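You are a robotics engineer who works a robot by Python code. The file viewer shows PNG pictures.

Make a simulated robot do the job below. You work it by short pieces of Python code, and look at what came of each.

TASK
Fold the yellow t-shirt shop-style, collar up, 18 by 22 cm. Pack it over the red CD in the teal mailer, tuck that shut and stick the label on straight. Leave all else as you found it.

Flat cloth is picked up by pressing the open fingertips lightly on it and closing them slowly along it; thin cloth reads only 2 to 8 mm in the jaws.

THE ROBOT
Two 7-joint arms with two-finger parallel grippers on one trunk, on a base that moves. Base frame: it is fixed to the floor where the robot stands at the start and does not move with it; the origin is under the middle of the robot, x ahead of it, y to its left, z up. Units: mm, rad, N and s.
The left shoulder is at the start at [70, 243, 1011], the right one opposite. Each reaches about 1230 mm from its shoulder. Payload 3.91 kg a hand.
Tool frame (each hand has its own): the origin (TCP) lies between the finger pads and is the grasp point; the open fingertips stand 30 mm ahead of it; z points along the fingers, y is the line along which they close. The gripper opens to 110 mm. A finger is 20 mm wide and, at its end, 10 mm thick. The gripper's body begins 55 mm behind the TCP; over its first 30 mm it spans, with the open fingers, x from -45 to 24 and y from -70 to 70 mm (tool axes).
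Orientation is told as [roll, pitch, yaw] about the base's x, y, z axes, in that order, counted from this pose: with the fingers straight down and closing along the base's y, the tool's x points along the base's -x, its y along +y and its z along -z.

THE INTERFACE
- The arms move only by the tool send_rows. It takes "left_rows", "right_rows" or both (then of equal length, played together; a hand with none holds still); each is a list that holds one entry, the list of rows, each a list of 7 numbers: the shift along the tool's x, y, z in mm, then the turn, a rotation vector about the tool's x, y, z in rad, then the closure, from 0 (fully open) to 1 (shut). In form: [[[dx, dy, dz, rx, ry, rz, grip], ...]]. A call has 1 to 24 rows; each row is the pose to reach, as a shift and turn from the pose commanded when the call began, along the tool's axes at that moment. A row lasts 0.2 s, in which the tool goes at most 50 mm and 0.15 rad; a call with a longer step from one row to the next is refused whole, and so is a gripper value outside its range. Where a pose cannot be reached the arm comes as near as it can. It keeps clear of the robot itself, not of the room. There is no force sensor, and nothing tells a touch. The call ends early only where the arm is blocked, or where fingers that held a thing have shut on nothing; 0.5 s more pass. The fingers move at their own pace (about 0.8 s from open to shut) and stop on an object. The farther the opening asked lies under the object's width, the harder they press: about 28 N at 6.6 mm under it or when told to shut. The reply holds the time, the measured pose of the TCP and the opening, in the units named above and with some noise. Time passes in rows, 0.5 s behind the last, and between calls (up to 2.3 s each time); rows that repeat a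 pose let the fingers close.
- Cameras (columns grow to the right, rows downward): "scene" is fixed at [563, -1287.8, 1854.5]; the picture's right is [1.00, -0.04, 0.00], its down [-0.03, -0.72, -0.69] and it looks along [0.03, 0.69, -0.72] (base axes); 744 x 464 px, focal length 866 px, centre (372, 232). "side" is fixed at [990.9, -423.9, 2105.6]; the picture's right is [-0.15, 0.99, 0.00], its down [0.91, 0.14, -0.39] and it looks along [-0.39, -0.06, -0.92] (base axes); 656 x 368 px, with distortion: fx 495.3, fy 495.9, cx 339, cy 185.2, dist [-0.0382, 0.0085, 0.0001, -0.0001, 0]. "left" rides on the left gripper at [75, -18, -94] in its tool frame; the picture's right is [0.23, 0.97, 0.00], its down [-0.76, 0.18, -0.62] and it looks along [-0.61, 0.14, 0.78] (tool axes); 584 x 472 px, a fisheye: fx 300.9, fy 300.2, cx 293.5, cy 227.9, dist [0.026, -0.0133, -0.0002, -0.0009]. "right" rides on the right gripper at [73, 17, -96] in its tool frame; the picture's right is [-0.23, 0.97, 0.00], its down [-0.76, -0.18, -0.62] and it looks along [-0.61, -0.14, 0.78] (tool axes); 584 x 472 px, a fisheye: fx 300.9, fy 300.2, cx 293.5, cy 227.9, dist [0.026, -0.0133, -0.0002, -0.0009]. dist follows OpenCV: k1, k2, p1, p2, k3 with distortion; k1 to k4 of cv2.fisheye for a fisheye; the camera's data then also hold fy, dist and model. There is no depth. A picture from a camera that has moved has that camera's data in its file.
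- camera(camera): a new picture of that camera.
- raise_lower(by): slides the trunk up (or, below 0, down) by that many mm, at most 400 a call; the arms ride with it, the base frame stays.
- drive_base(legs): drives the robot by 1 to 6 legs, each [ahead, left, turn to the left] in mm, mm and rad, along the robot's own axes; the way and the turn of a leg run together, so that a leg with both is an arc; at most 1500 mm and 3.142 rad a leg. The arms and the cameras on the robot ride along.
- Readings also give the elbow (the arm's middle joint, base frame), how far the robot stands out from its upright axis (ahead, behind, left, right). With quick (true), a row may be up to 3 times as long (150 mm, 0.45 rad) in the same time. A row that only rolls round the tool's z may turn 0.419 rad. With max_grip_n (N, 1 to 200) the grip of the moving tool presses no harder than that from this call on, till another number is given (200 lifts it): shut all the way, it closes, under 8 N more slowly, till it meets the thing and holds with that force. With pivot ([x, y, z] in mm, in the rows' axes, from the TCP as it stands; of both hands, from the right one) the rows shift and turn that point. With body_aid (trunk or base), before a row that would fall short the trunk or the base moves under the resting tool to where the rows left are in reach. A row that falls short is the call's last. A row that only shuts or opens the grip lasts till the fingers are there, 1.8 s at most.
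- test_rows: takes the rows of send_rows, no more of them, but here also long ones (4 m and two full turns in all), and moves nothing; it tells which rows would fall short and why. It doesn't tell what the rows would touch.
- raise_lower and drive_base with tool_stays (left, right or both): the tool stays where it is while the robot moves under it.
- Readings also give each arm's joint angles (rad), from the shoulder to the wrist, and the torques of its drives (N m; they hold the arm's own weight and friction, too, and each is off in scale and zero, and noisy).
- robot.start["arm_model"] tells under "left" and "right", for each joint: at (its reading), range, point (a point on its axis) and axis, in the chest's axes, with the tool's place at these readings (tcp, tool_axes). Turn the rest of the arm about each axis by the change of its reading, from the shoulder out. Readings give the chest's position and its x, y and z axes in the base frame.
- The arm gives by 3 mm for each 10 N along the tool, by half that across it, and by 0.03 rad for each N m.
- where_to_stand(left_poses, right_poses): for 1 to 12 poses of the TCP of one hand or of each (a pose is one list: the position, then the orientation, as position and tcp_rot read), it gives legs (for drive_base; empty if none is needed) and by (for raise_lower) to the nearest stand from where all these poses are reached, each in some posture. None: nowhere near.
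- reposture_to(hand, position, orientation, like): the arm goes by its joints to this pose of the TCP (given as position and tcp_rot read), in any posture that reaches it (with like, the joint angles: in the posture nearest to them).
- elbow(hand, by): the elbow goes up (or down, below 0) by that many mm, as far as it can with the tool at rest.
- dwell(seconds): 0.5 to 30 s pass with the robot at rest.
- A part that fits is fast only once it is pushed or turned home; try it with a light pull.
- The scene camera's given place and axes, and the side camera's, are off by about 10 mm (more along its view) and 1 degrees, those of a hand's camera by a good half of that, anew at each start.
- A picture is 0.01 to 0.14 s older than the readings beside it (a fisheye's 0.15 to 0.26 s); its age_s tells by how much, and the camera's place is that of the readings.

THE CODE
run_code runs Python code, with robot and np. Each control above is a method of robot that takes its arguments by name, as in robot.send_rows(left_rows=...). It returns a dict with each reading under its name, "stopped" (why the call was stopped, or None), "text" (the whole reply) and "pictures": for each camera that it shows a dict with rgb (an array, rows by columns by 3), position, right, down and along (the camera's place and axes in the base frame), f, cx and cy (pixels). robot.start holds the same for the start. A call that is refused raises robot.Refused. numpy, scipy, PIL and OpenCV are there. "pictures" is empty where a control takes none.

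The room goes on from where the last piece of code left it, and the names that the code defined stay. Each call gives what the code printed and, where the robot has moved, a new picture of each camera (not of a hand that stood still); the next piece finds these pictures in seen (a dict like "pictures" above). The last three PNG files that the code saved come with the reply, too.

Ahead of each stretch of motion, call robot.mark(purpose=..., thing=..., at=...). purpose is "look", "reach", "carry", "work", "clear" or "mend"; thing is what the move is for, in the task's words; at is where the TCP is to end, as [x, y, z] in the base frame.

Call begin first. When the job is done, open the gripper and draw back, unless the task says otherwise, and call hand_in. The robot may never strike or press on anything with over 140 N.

Request:
begin()

```text
The code runs in /workdir/runs/start0.
clock: 0.0
left_position: [685.9, -75.1, 1039.3]
left_tcp_rot: [0.0, 0.0, 0.0]
left_gripper_width: 109.9
left_joint angles: [1.862, 0.382, -1.492, 1.766, 1.868, -1.695, 1.414]
left_joint torques: [40.07, 1.02, 22.55, -6.48, 0.1, -0.03, 0.15]
left_elbow: [563.0, 410.0, 1162.0]
right_position: [246.8, -768.8, 1003.0]
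right_tcp_rot: [0.0, 0.0, 0.002]
right_gripper_width: 109.9
right_joint angles: [1.885, 0.206, 1.307, 2.108, -1.925, -1.581, -2.356]
right_joint torques: [27.1, -5.71, -23.81, -5.08, -0.22, -0.25, -0.05]
right_elbow: [564.0, -388.0, 1182.0]
trunk travel left (down, up): [-456.0, 484.0]
robot x, y, heading: [0.9, 0.7, -0.003]
stands out: [740.0, 270.0, 480.0, 840.0]
chest position: [9.4, -2.6, 1010.6]
chest axes: [[1.0, 0.0002, -0.0093], [-0.0002, 1.0, 0.0025], [0.0093, -0.0025, 1.0]]
at 0 s; pictures: scene, right, left, side
```

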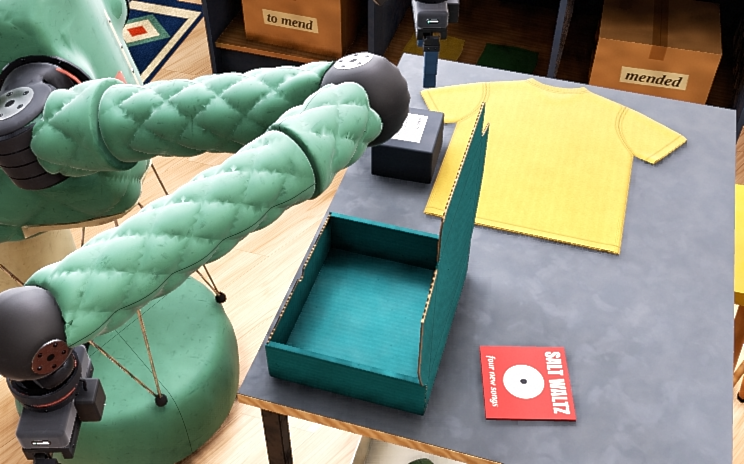

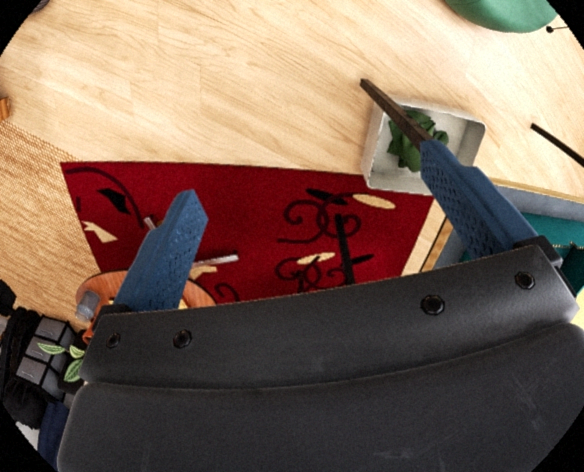

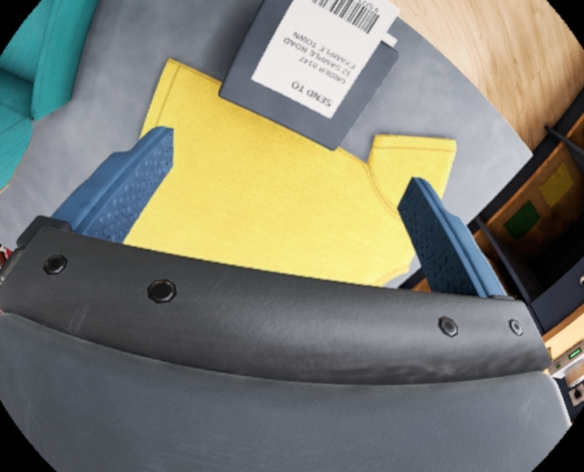

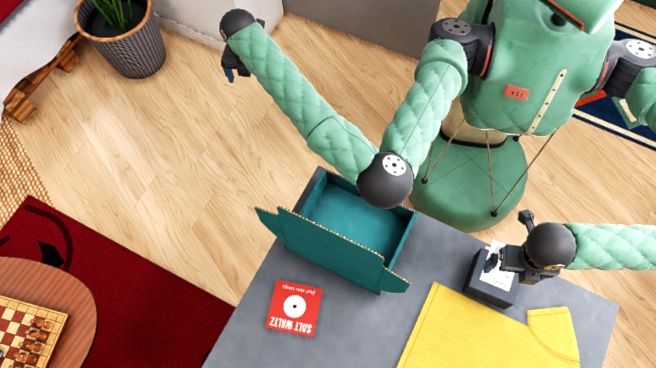

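```python
import numpy as np, cv2, json
from PIL import Image
S=robot.start
print(S.keys())
for k,v in S['pictures'].items():
    print(k,{a:(b if a!='rgb' else b.shape) for a,b in v.items()})
print(S['arm_model'])
def save(name,rgb,scale=2,crop=None):
    im=Image.fromarray(np.asarray(rgb).astype(np.uint8))
    if crop: im=im.crop(crop)
    im=im.resize((int(im.width*scale),int(im.height*scale)),Image.LANCZOS)
    im.save(name)
save('a.png',S['pictures']['scene']['rgb'],2.5)
save('b.png',S['pictures']['side']['rgb'],3)
save('c.png',S['pictures']['left']['rgb'],2.5)
```

```text
dict_keys(['stopped', 'text', 'clock', 'left_position', 'left_tcp_rot', 'left_gripper_width', 'left_joint angles', 'left_joint torques', 'left_elbow', 'right_position', 'right_tcp_rot', 'right_gripper_width', 'right_joint angles', 'right_joint torques', 'right_elbow', 'trunk travel left (down, up)', 'robot x, y, heading', 'stands out', 'chest position', 'chest axes', 'pictures', 'arm_model'])
scene {'position': array([  563. , -1287.8,  1854.5]), 'right': array([ 0.9994, -0.036 ,  0.    ]), 'down': array([-0.026 , -0.7204, -0.6931]), 'along': array([ 0.025 ,  0.6927, -0.7208]), 'f': 865.8, 'cx': 372.0, 'cy': 232.0, 'age_s': 0.111, 'rgb': (464, 744, 3)}
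right {'position': array([ 173.2, -751. , 1097.4]), 'right': array([2.257e-01, 9.742e-01, 7.000e-04]), 'down': array([ 0.7619, -0.1769,  0.6231]), 'along': array([ 0.6071, -0.1401, -0.7822]), 'f': 300.9, 'cx': 293.5, 'cy': 227.9, 'fy': 300.2, 'dist': array([ 0.026 , -0.0133, -0.0002, -0.0009]), 'model': 'fisheye', 'age_s': 0.162, 'rgb': (472, 584, 3)}
left {'position': array([ 611.2,  -94.3, 1133.7]), 'right': array([-0.2273,  0.9738,  0.0016]), 'down': array([0.7622, 0.1769, 0.6227]), 'along': array([ 0.6061,  0.1428, -0.7824]), 'f': 300.9, 'cx': 293.5, 'cy': 227.9, 'fy': 300.2, 'dist': array([ 0.026 , -0.0133, -0.0002, -0.0009]), 'model': 'fisheye', 'age_s': 0.179, 'rgb': (472, 584, 3)}
side {'position': array([ 990.9, -423.9, 2105.6]), 'right': array([-0.1496,  0.9887,  0.    ]), 'down': array([ 0.9104,  0.1377, -0.3902]), 'along': array([-0.3858, -0.0584, -0.9207]), 'f': 495.3, 'cx': 339.0, 'cy': 185.2, 'fy': 495.9, 'dist': array([-0.0382,  0.0085,  0.0001, -0.0001,  0.    ]), 'model': 'radial', 'age_s': 0.118, 'rgb': (368, 656, 3)}
{'left': {'at': [1.86262, 0.3824, -1.49243, 1.76715, 1.86698, -1.69454, 1.41372], 'range': [[-1.15192, 2.96706], [-0.40143, 2.56563], [-2.56563, 2.56563], [0.03491, 2.51327], [-2.86234, 2.86234], [-2.00713, 2.00713], [-3.00197, 3.00197]], 'point': [[60.6, 158.4, 0.9], [60.6, 245.1, 0.7], [204.3, 305.7, 45.2], [552.1, 413.0, 155.9], [611.2, 263.4, 188.1], [663.1, -69.1, 232.3], [664.1, -69.4, 177.3]], 'axis': [[0.0, -1.0, 0.0025], [-0.2965, 0.0024, 0.955], [-0.886, -0.3739, -0.2742], [0.3235, -0.075, -0.9433], [-0.1529, 0.9796, -0.1303], [-0.9875, -0.1564, -0.0169], [-0.0178, 0.0043, 0.9998]], 'slides': [False, False, False, False, False, False, False], 'tcp': [666.5, -69.9, 42.3], 'tool_axes': [[-0.9998, 0.0001, -0.0178], [0.0001, 1.0, -0.0043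], [0.0178, -0.0043, -0.9998]]}, 'right': {'at': [1.8853, 0.2056, 1.3076, 2.10749, -1.9258, -1.58092, -2.35619], 'range': [[-1.15192, 2.96706], [-0.40143, 2.56563], [-2.56563, 2.56563], [0.03491, 2.51327], [-2.86234, 2.86234], [-2.00713, 2.00713], [-3.00197, 3.00197]], 'point': [[60.6, -153.3, 1.7], [60.6, -239.9, 1.9], [211.1, -272.9, 52.6], [552.4, -385.0, 177.6], [464.1, -522.5, 191.2], [224.4, -762.8, 191.3], [225.4, -763.1, 136.3]], 'axis': [[0.0, -1.0, 0.0025], [0.3182, -0.0024, -0.948], [0.928, -0.2034, 0.3121], [0.2569, -0.257, -0.9316], [-0.7063, -0.7079, 0.0005], [-0.7078, 0.7062, -0.0169], [0.0188, -0.0051, -0.9998]], 'slides': [False, False, False, False, False, False, False], 'tcp': [227.9, -763.8, 1.4], 'tool_axes': [[-0.9998, -0.0013, -0.0188], [-0.0012, 1.0, -0.0051], [0.0188, -0.0051, -0.9998]]}}
at 0 s; pictures: a.png, b.png, c.png
```

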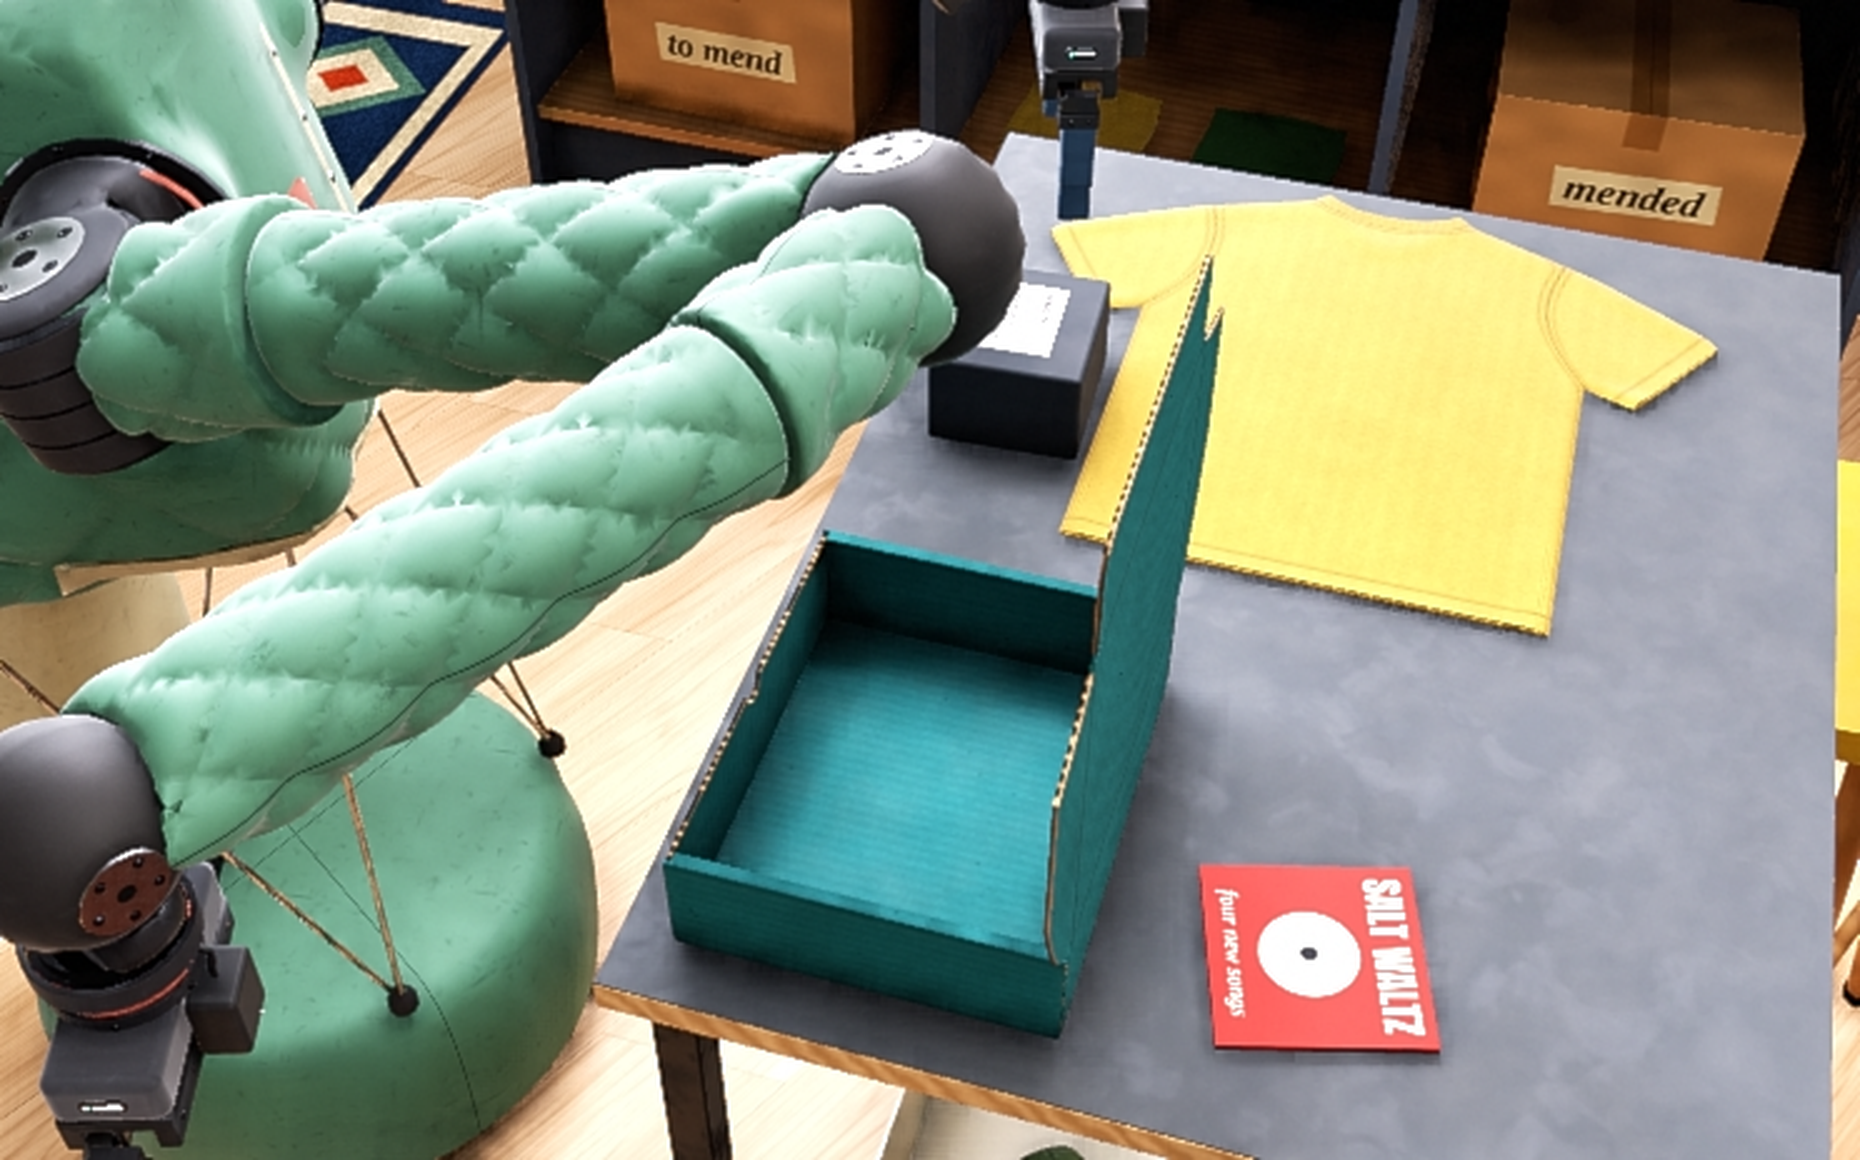

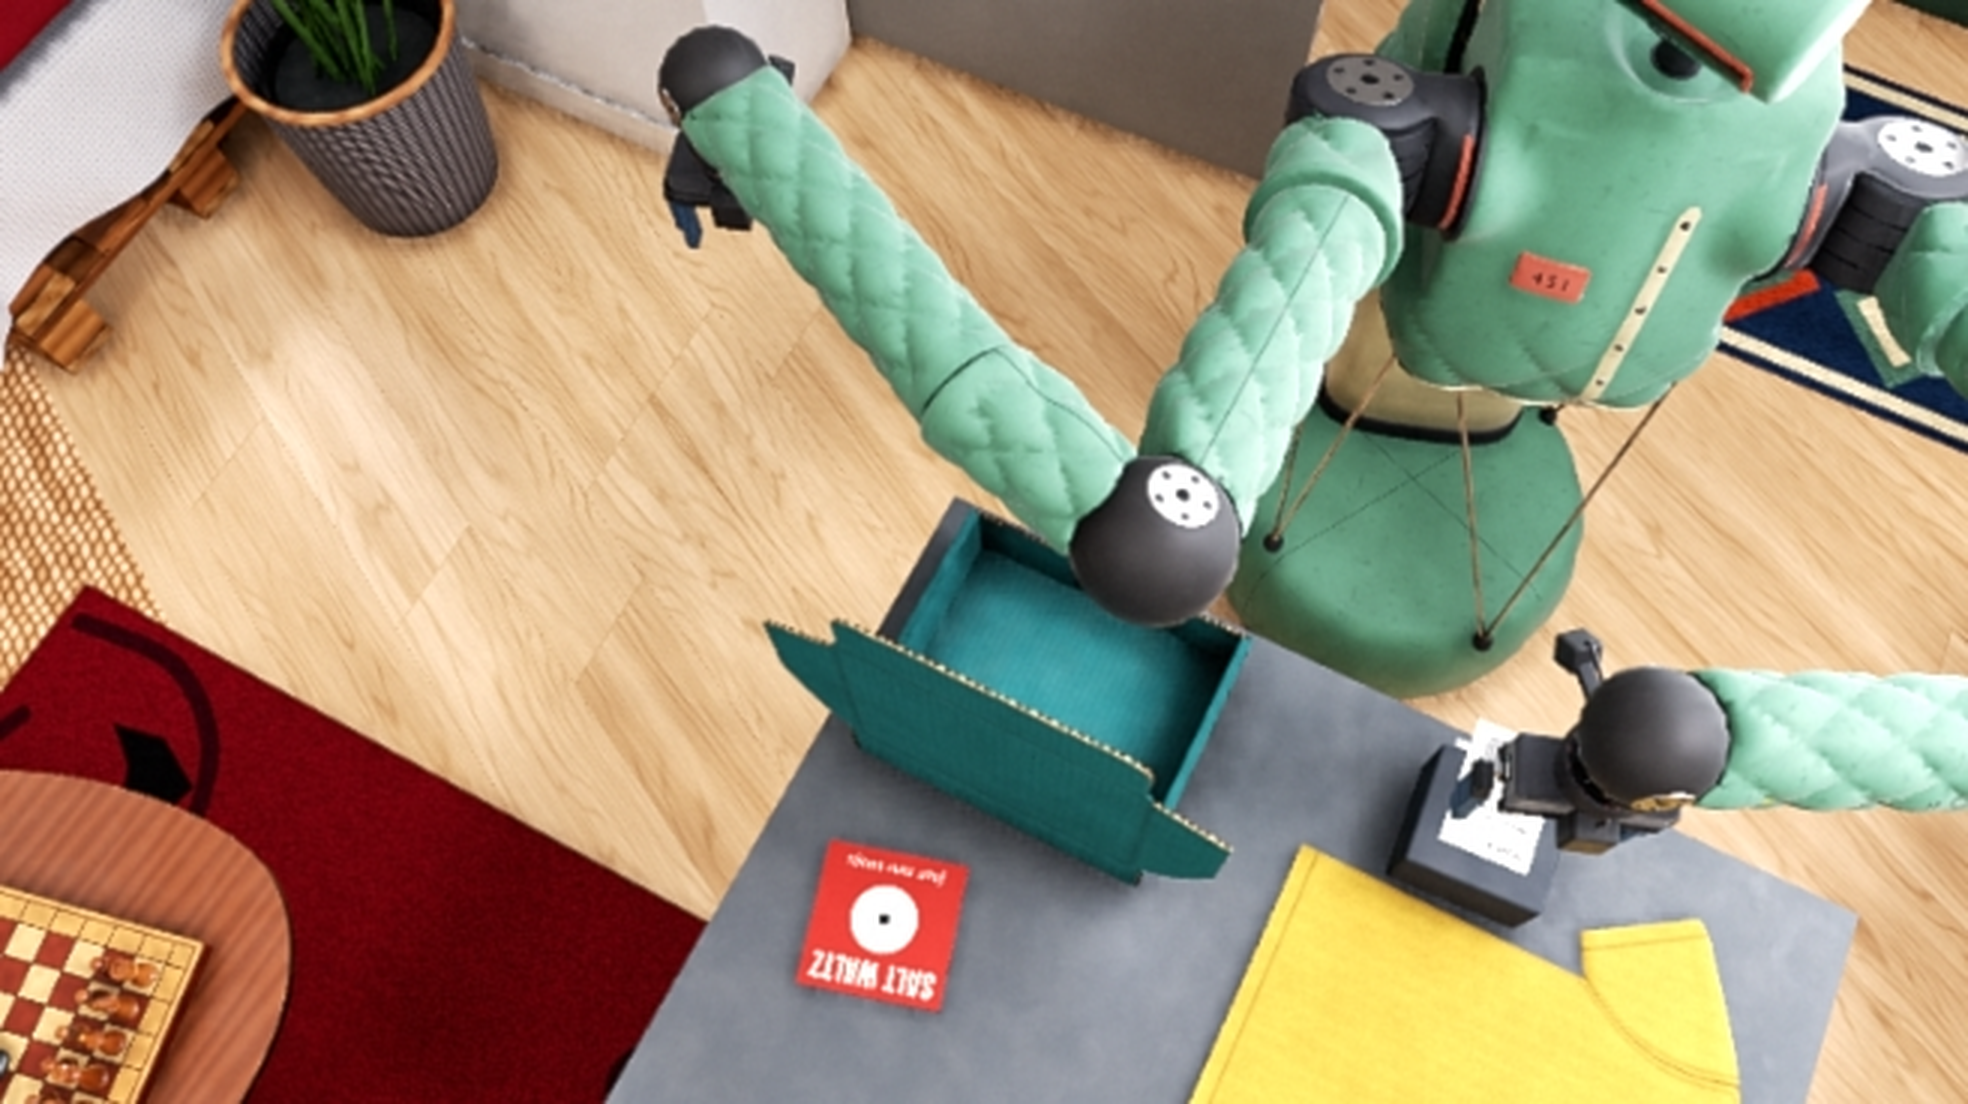

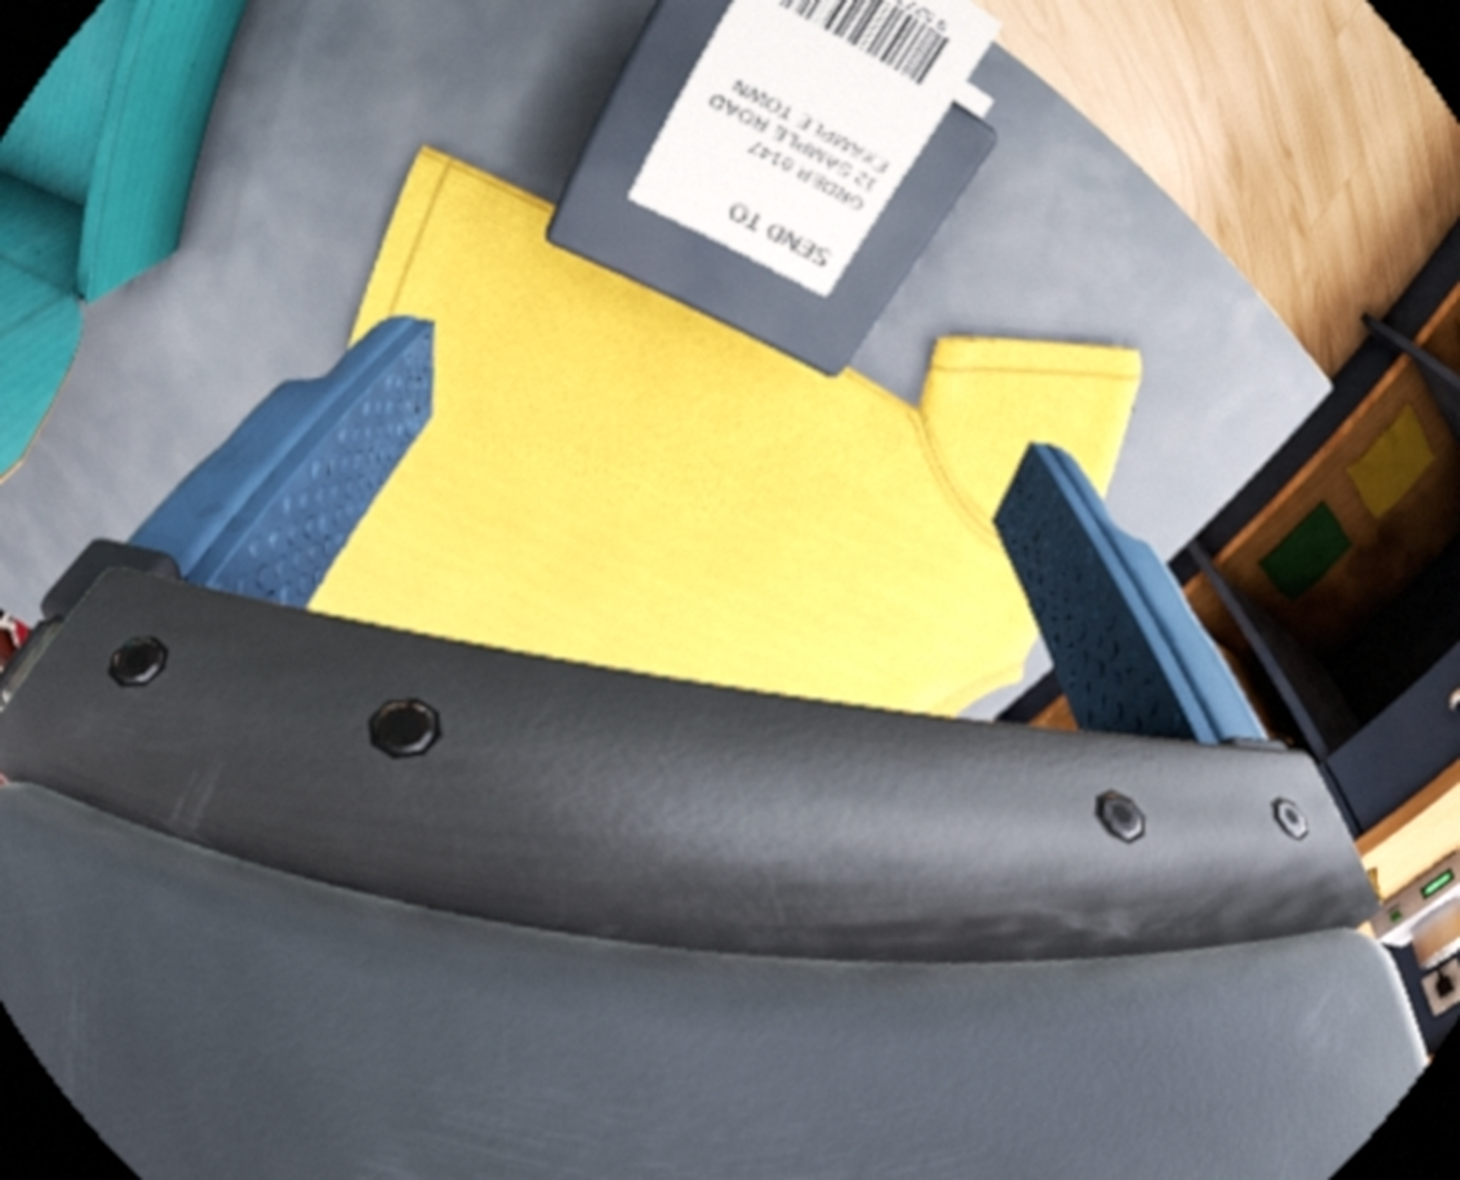

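```python
from scipy.spatial.transform import Rotation as Rot
from scipy.optimize import least_squares
def camR(c): 
    R=np.array([c['right'],c['down'],c['along']],float).T
    U,_,Vt=np.linalg.svd(R); return U@Vt
def Kmat(c): return np.array([[c['f'],0,c['cx']],[0,c.get('fy',c['f']),c['cy']],[0,0,1.]])
def ray(c,uv):
    p=np.array(uv,float).reshape(1,1,2)
    m=c.get('model')
    if m=='fisheye': n=cv2.fisheye.undistortPoints(p,Kmat(c),np.array(c['dist']))[0,0]
    elif m=='radial': n=cv2.undistortPoints(p,Kmat(c),np.array(c['dist']))[0,0]
    else: n=np.array([(uv[0]-c['cx'])/c['f'],(uv[1]-c['cy'])/c['f']])
    d=camR(c)@np.array([n[0],n[1],1.]); return np.array(c['position'],float),d/np.linalg.norm(d)
def proj(c,P):
    P=np.atleast_2d(np.array(P,float)); q=(P-c['position'])@camR(c)
    m=c.get('model'); fy=c.get('fy',c['f'])
    if m=='fisheye':
        r=np.hypot(q[:,0],q[:,1]); th=np.arctan2(r,q[:,2]); k=c['dist']
        td=th*(1+k[0]*th**2+k[1]*th**4+k[2]*th**6+k[3]*th**8); s=td/np.maximum(r,1e-9)
        x=q[:,0]*s;y=q[:,1]*s
    else:
        x=q[:,0]/q[:,2];y=q[:,1]/q[:,2]
        if m=='radial':
            k=c['dist'];r2=x*x+y*y;s=1+k[0]*r2+k[1]*r2**2+k[4]*r2**3
            x,y=x*s+2*k[2]*x*y+k[3]*(r2+2*x*x),y*s+k[2]*(r2+2*y*y)+2*k[3]*x*y
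    return np.stack([c['cx']+c['f']*x,c['cy']+fy*y],1)
def onz(c,uv,z):
    o,d=ray(c,uv); return o+d*(z-o[2])/d[2]
def tri(obs):
    A=np.zeros((3,3));b=np.zeros(3);rs=[]
    for c,uv in obs:
        o,d=ray(c,uv);M=np.eye(3)-np.outer(d,d);A+=M;b+=M@o;rs.append((M,o))
    P=np.linalg.solve(A,b); return P,[round(float(np.linalg.norm(M@(P-o))),1) for M,o in rs]
def us(u,v,s,o=(0,0)): return ((u+.5)/s-.5+o[0],(v+.5)/s-.5+o[1])
np.set_printoptions(precision=1,suppress=True,linewidth=160)
P0=S['pictures']; sc,sd,lf,rt=P0['scene'],P0['side'],P0['left'],P0['right']
F={'hemN':dict(scene=(1061,531),side=(1304,845),left=(424,146)),
'slvNin':dict(side=(1582,931),left=(938,337)),
'slvNout':dict(side=(1703,920),left=(1140,350),scene=(1053,229)),
'pitN':dict(side=(1584,975),left=(918,409)),
'tabNR':dict(scene=(594,985),side=(957,497)),
'tabNL':dict(scene=(1008,132),side=(1857,915),left=(1333,386)),
'cd1':dict(scene=(1200,865),side=(968,863)),
'cd2':dict(scene=(1410,868),side=(940,1011)),
'cd3':dict(scene=(1440,1048),side=(796,983)),
'cd4':dict(scene=(1215,1045),side=(829,839)),
'cdc':dict(scene=(1309,953),side=(884,918)),
'blkFR':dict(scene=(1078,381),side=(1404,864),left=(549,238)),
'blkFL':dict(scene=(1110,283),side=(1537,914),left=(836,377)),
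'labFR':dict(scene=(1051,356),side=(1438,836),left=(628,198)),
'labFL':dict(scene=(1071,290),side=(1529,873),left=(827,297)),
'boxNL':dict(scene=(826,533),side=(1249,637)),
'boxNR':dict(scene=(667,862),side=(966,510)),
'earL':dict(scene=(1211,257),side=(1232,850)),
'earR':dict(scene=(1055,803),side=(766,622)),
}
scl=dict(scene=2.5,side=3,left=2.5)
for k,o in F.items():
    print(k,*tri([(P0[c],us(*uv,scl[c])) for c,uv in o.items()]))
save('a.png',sc['rgb'],5,(250,80,520,430))
save('b.png',sd['rgb'],6,(240,150,440,310))
save('c.png',sd['rgb'],8,(440,220,560,320))
```

```text
hemN [ 680.  -219.9  792.9] [12.5, 6.0, 10.9]
slvNin [715.3  36.3 780.6] [0.7, 0.7]
slvNout [697.3 144.7 780. ] [7.2, 11.0, 17.6]
pitN [754.2  37.2 786.6] [0.1, 0.1]
tabNR [ 389.  -577.4  786.8] [4.3, 4.3]
tabNL [669.8 280.8 785.9] [17.4, 3.0, 15.8]
cd1 [ 746.1 -510.   796.5] [8.1, 8.1]
cd2 [ 873.3 -513.7  791.8] [8.1, 8.1]
cd3 [ 867.8 -639.3  791.9] [6.6, 6.6]
cd4 [ 741.3 -634.8  794.9] [6.0, 6.0]
cdc [ 803.  -574.4  794.4] [7.2, 7.2]
blkFR [ 697.5 -143.3  859.5] [9.9, 3.1, 10.5]
blkFL [728.3 -26.7 854.4] [12.6, 6.3, 6.8]
labFR [ 675.9 -117.8  864.5] [14.2, 6.1, 9.7]
labFL [696.5 -38.8 859.6] [14.3, 7.3, 8.4]
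boxNL [ 525.3 -291.3  869.4] [6.7, 6.7]
boxNR [ 439.3 -556.6  874.2] [2.8, 2.8]
earL [ 759.  -310.3 1095.5] [1.7, 1.7]
earR [ 639.  -669.9 1063.8] [4.1, 4.1]
at 0 s; pictures: a.png, b.png, c.png
```

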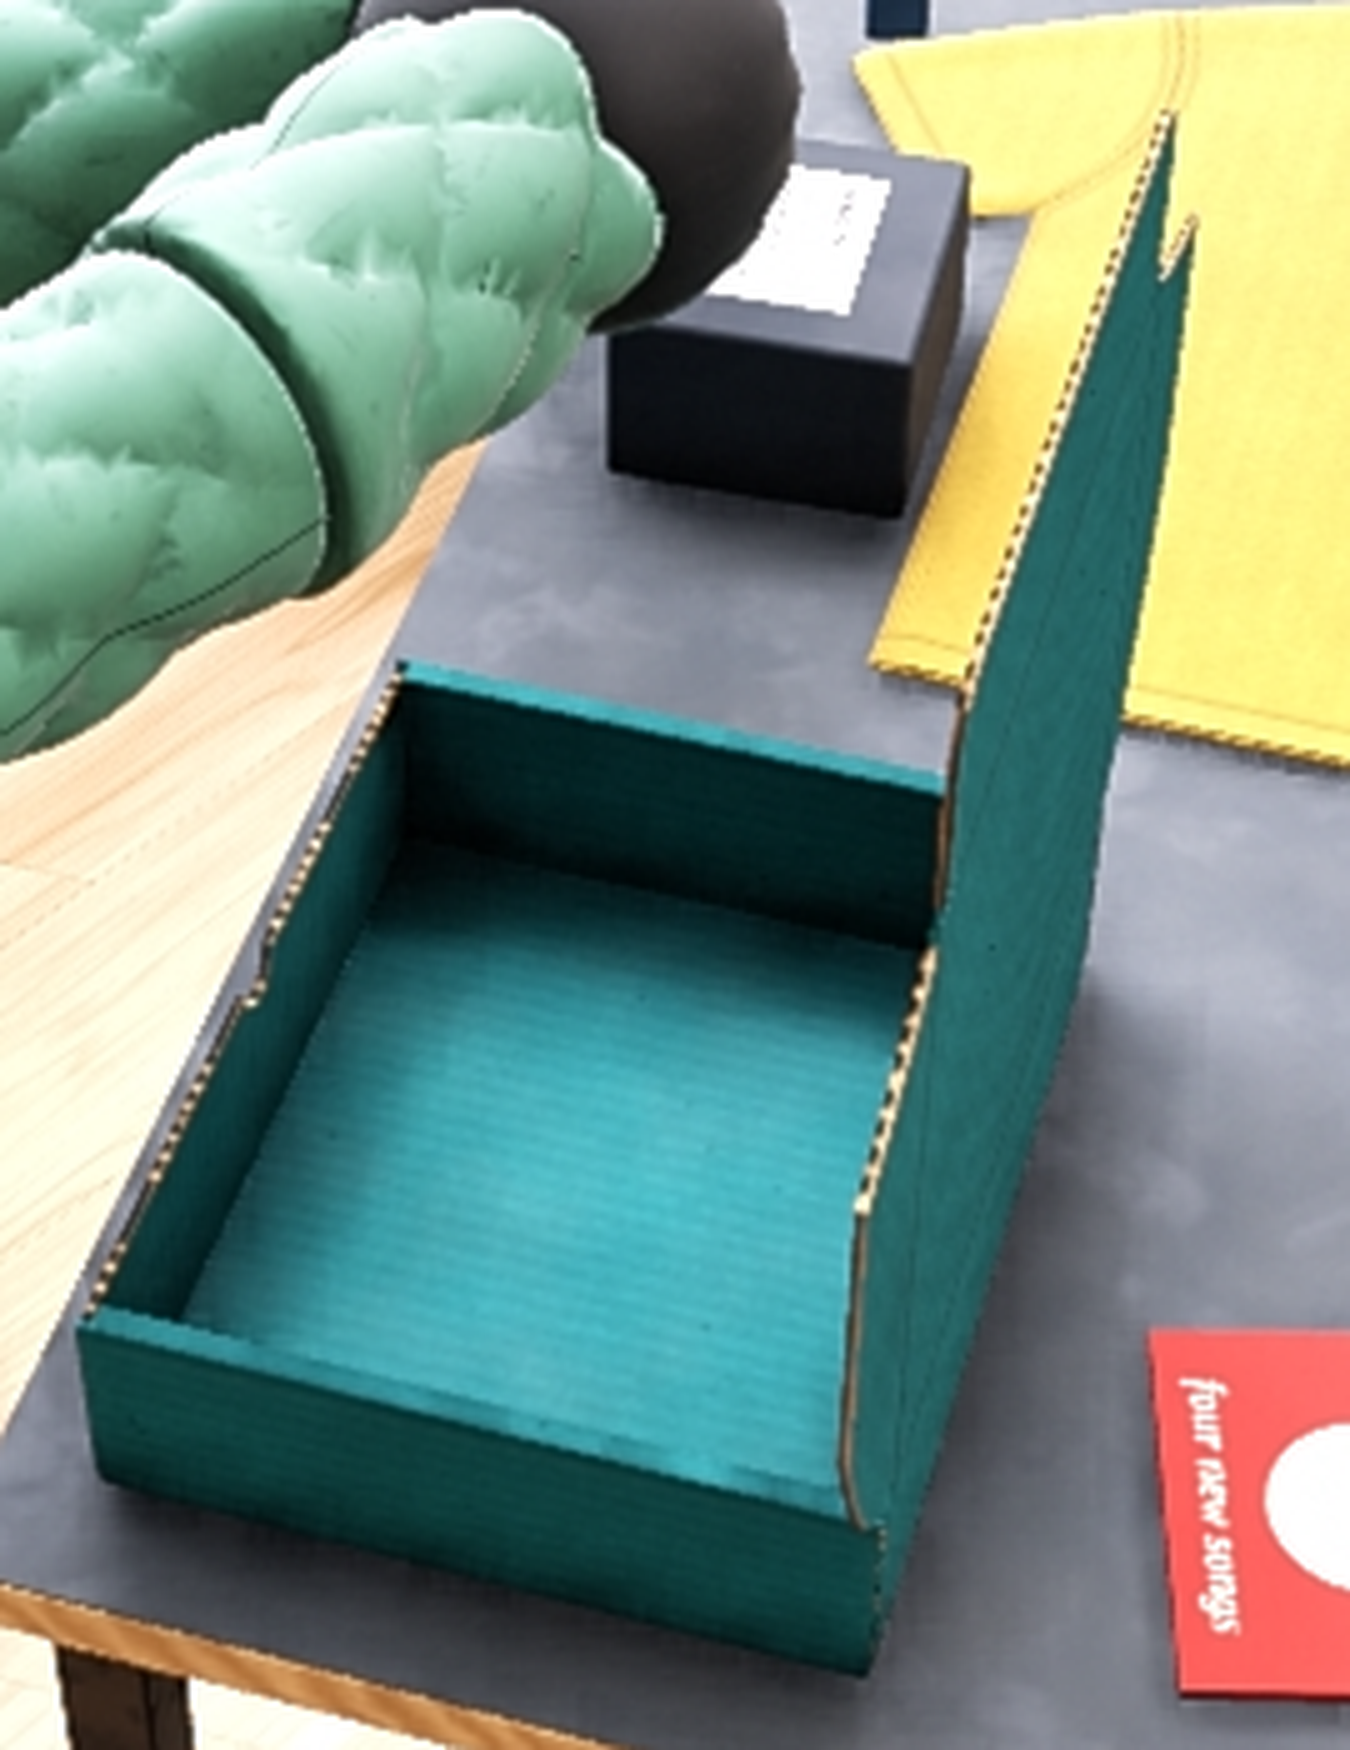

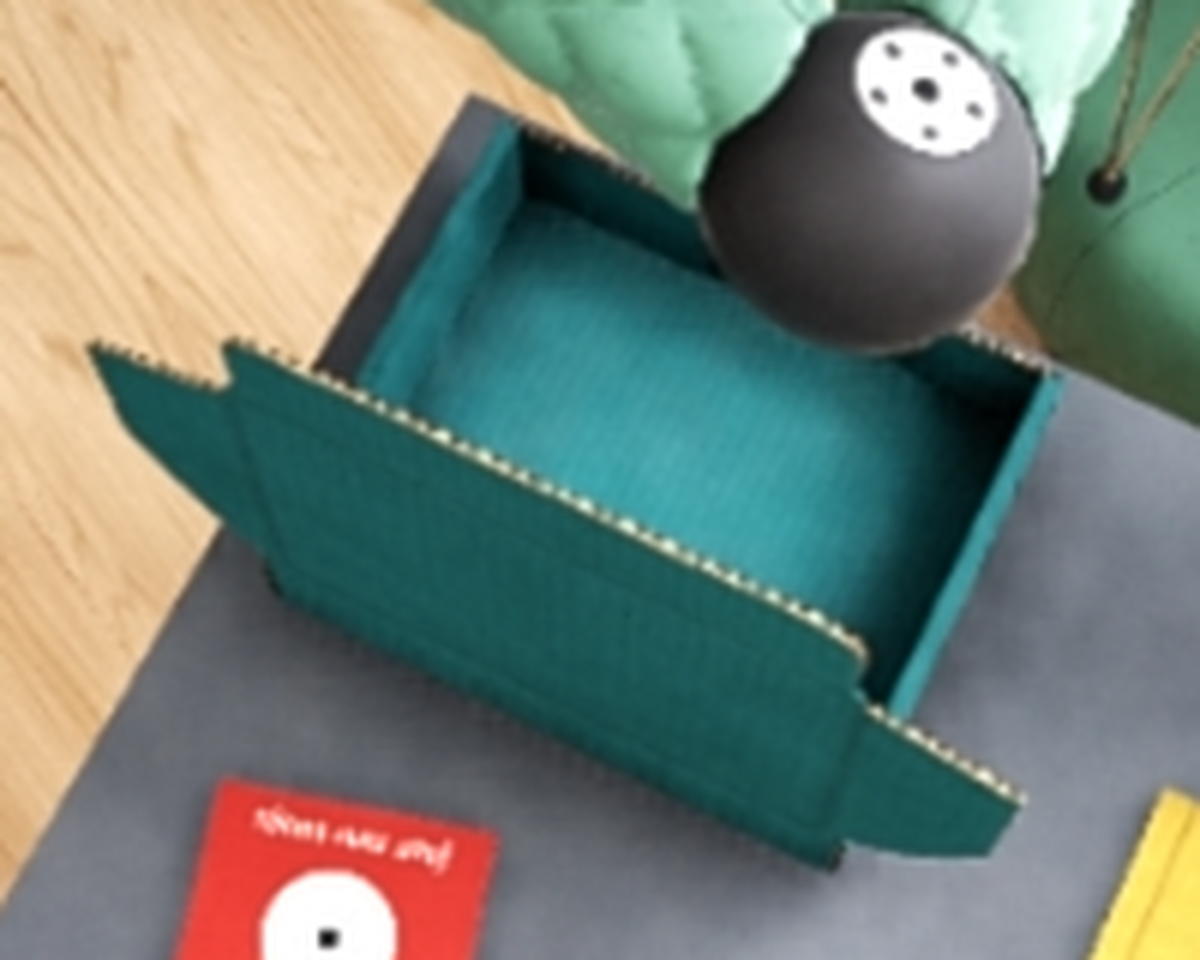

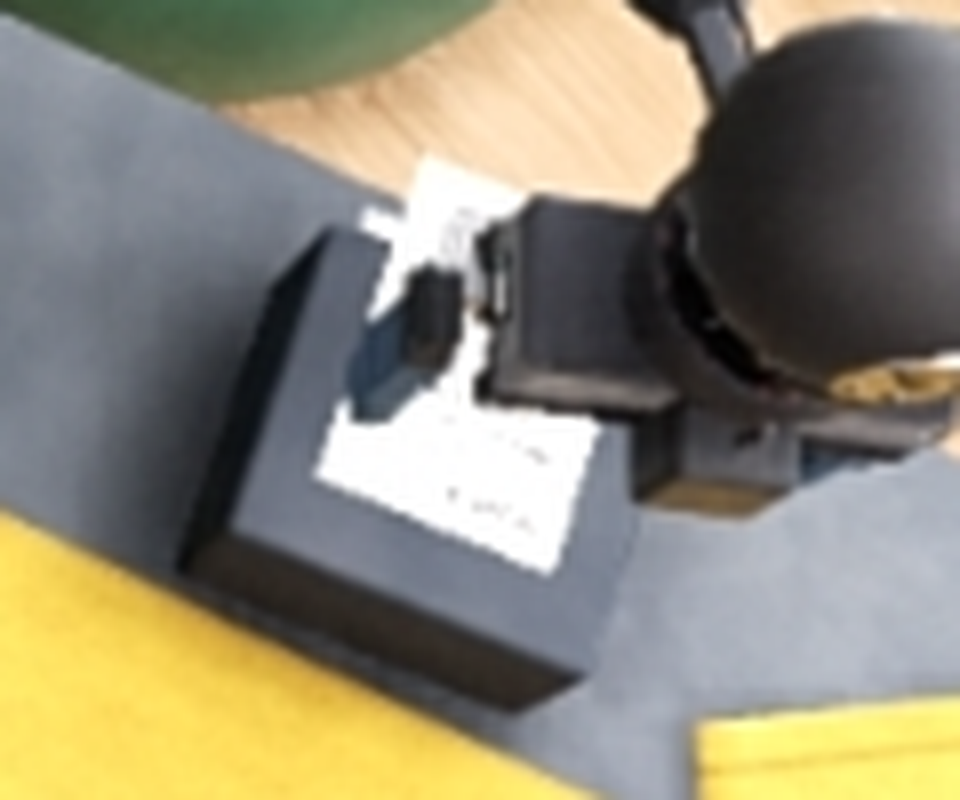

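```python
R0=np.diag([-1.,1,-1])
def rpy2R(r): return Rot.from_euler('xyz',r).as_matrix()@R0
def R2rpy(R): return Rot.from_matrix(R@R0.T).as_euler('xyz')
def avg(cam,n=6):
    ps=[robot.camera(camera=cam) for i in range(n)]
    c=dict(ps[-1]['pictures'][cam]); c['rgb']=np.mean([p['pictures'][cam]['rgb'].astype(float) for p in ps],0).round().astype(np.uint8)
    c['name']=cam; return c,ps[-1]
V={}
for cam in ['scene','side','left','right']:
    V[cam+'0'],r=avg(cam)
print(r['text'])
CORR={k:np.zeros(6) for k in ['scene','side','left','right']}
def cor(c,x=None):
    x=CORR[c['name']] if x is None else x
    R=camR(c); d=dict(c); d['position']=np.array(c['position'])+R@x[:3]
    R2=R@Rot.from_rotvec(x[3:]).as_matrix(); d['right'],d['down'],d['along']=R2.T; return d
def crop(c,box,s,name,grid=True,gam=1.0):
    from PIL import ImageDraw
    a=(255*(c['rgb']/255.)**gam).astype(np.uint8)
    im=Image.fromarray(a).crop(box); im=im.resize((int(im.width*s),int(im.height*s)),Image.BICUBIC)
    im.save(name); return im
crop(V['scene0'],(410,50,744,280),5,'a.png',gam=1.6)
crop(V['left0'],(100,0,560,300),4,'b.png',gam=1.3)
crop(V['right0'],(330,60,584,300),5,'c.png')
```

```text
taken
at 0 s; pictures: a.png, b.png, c.png
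```

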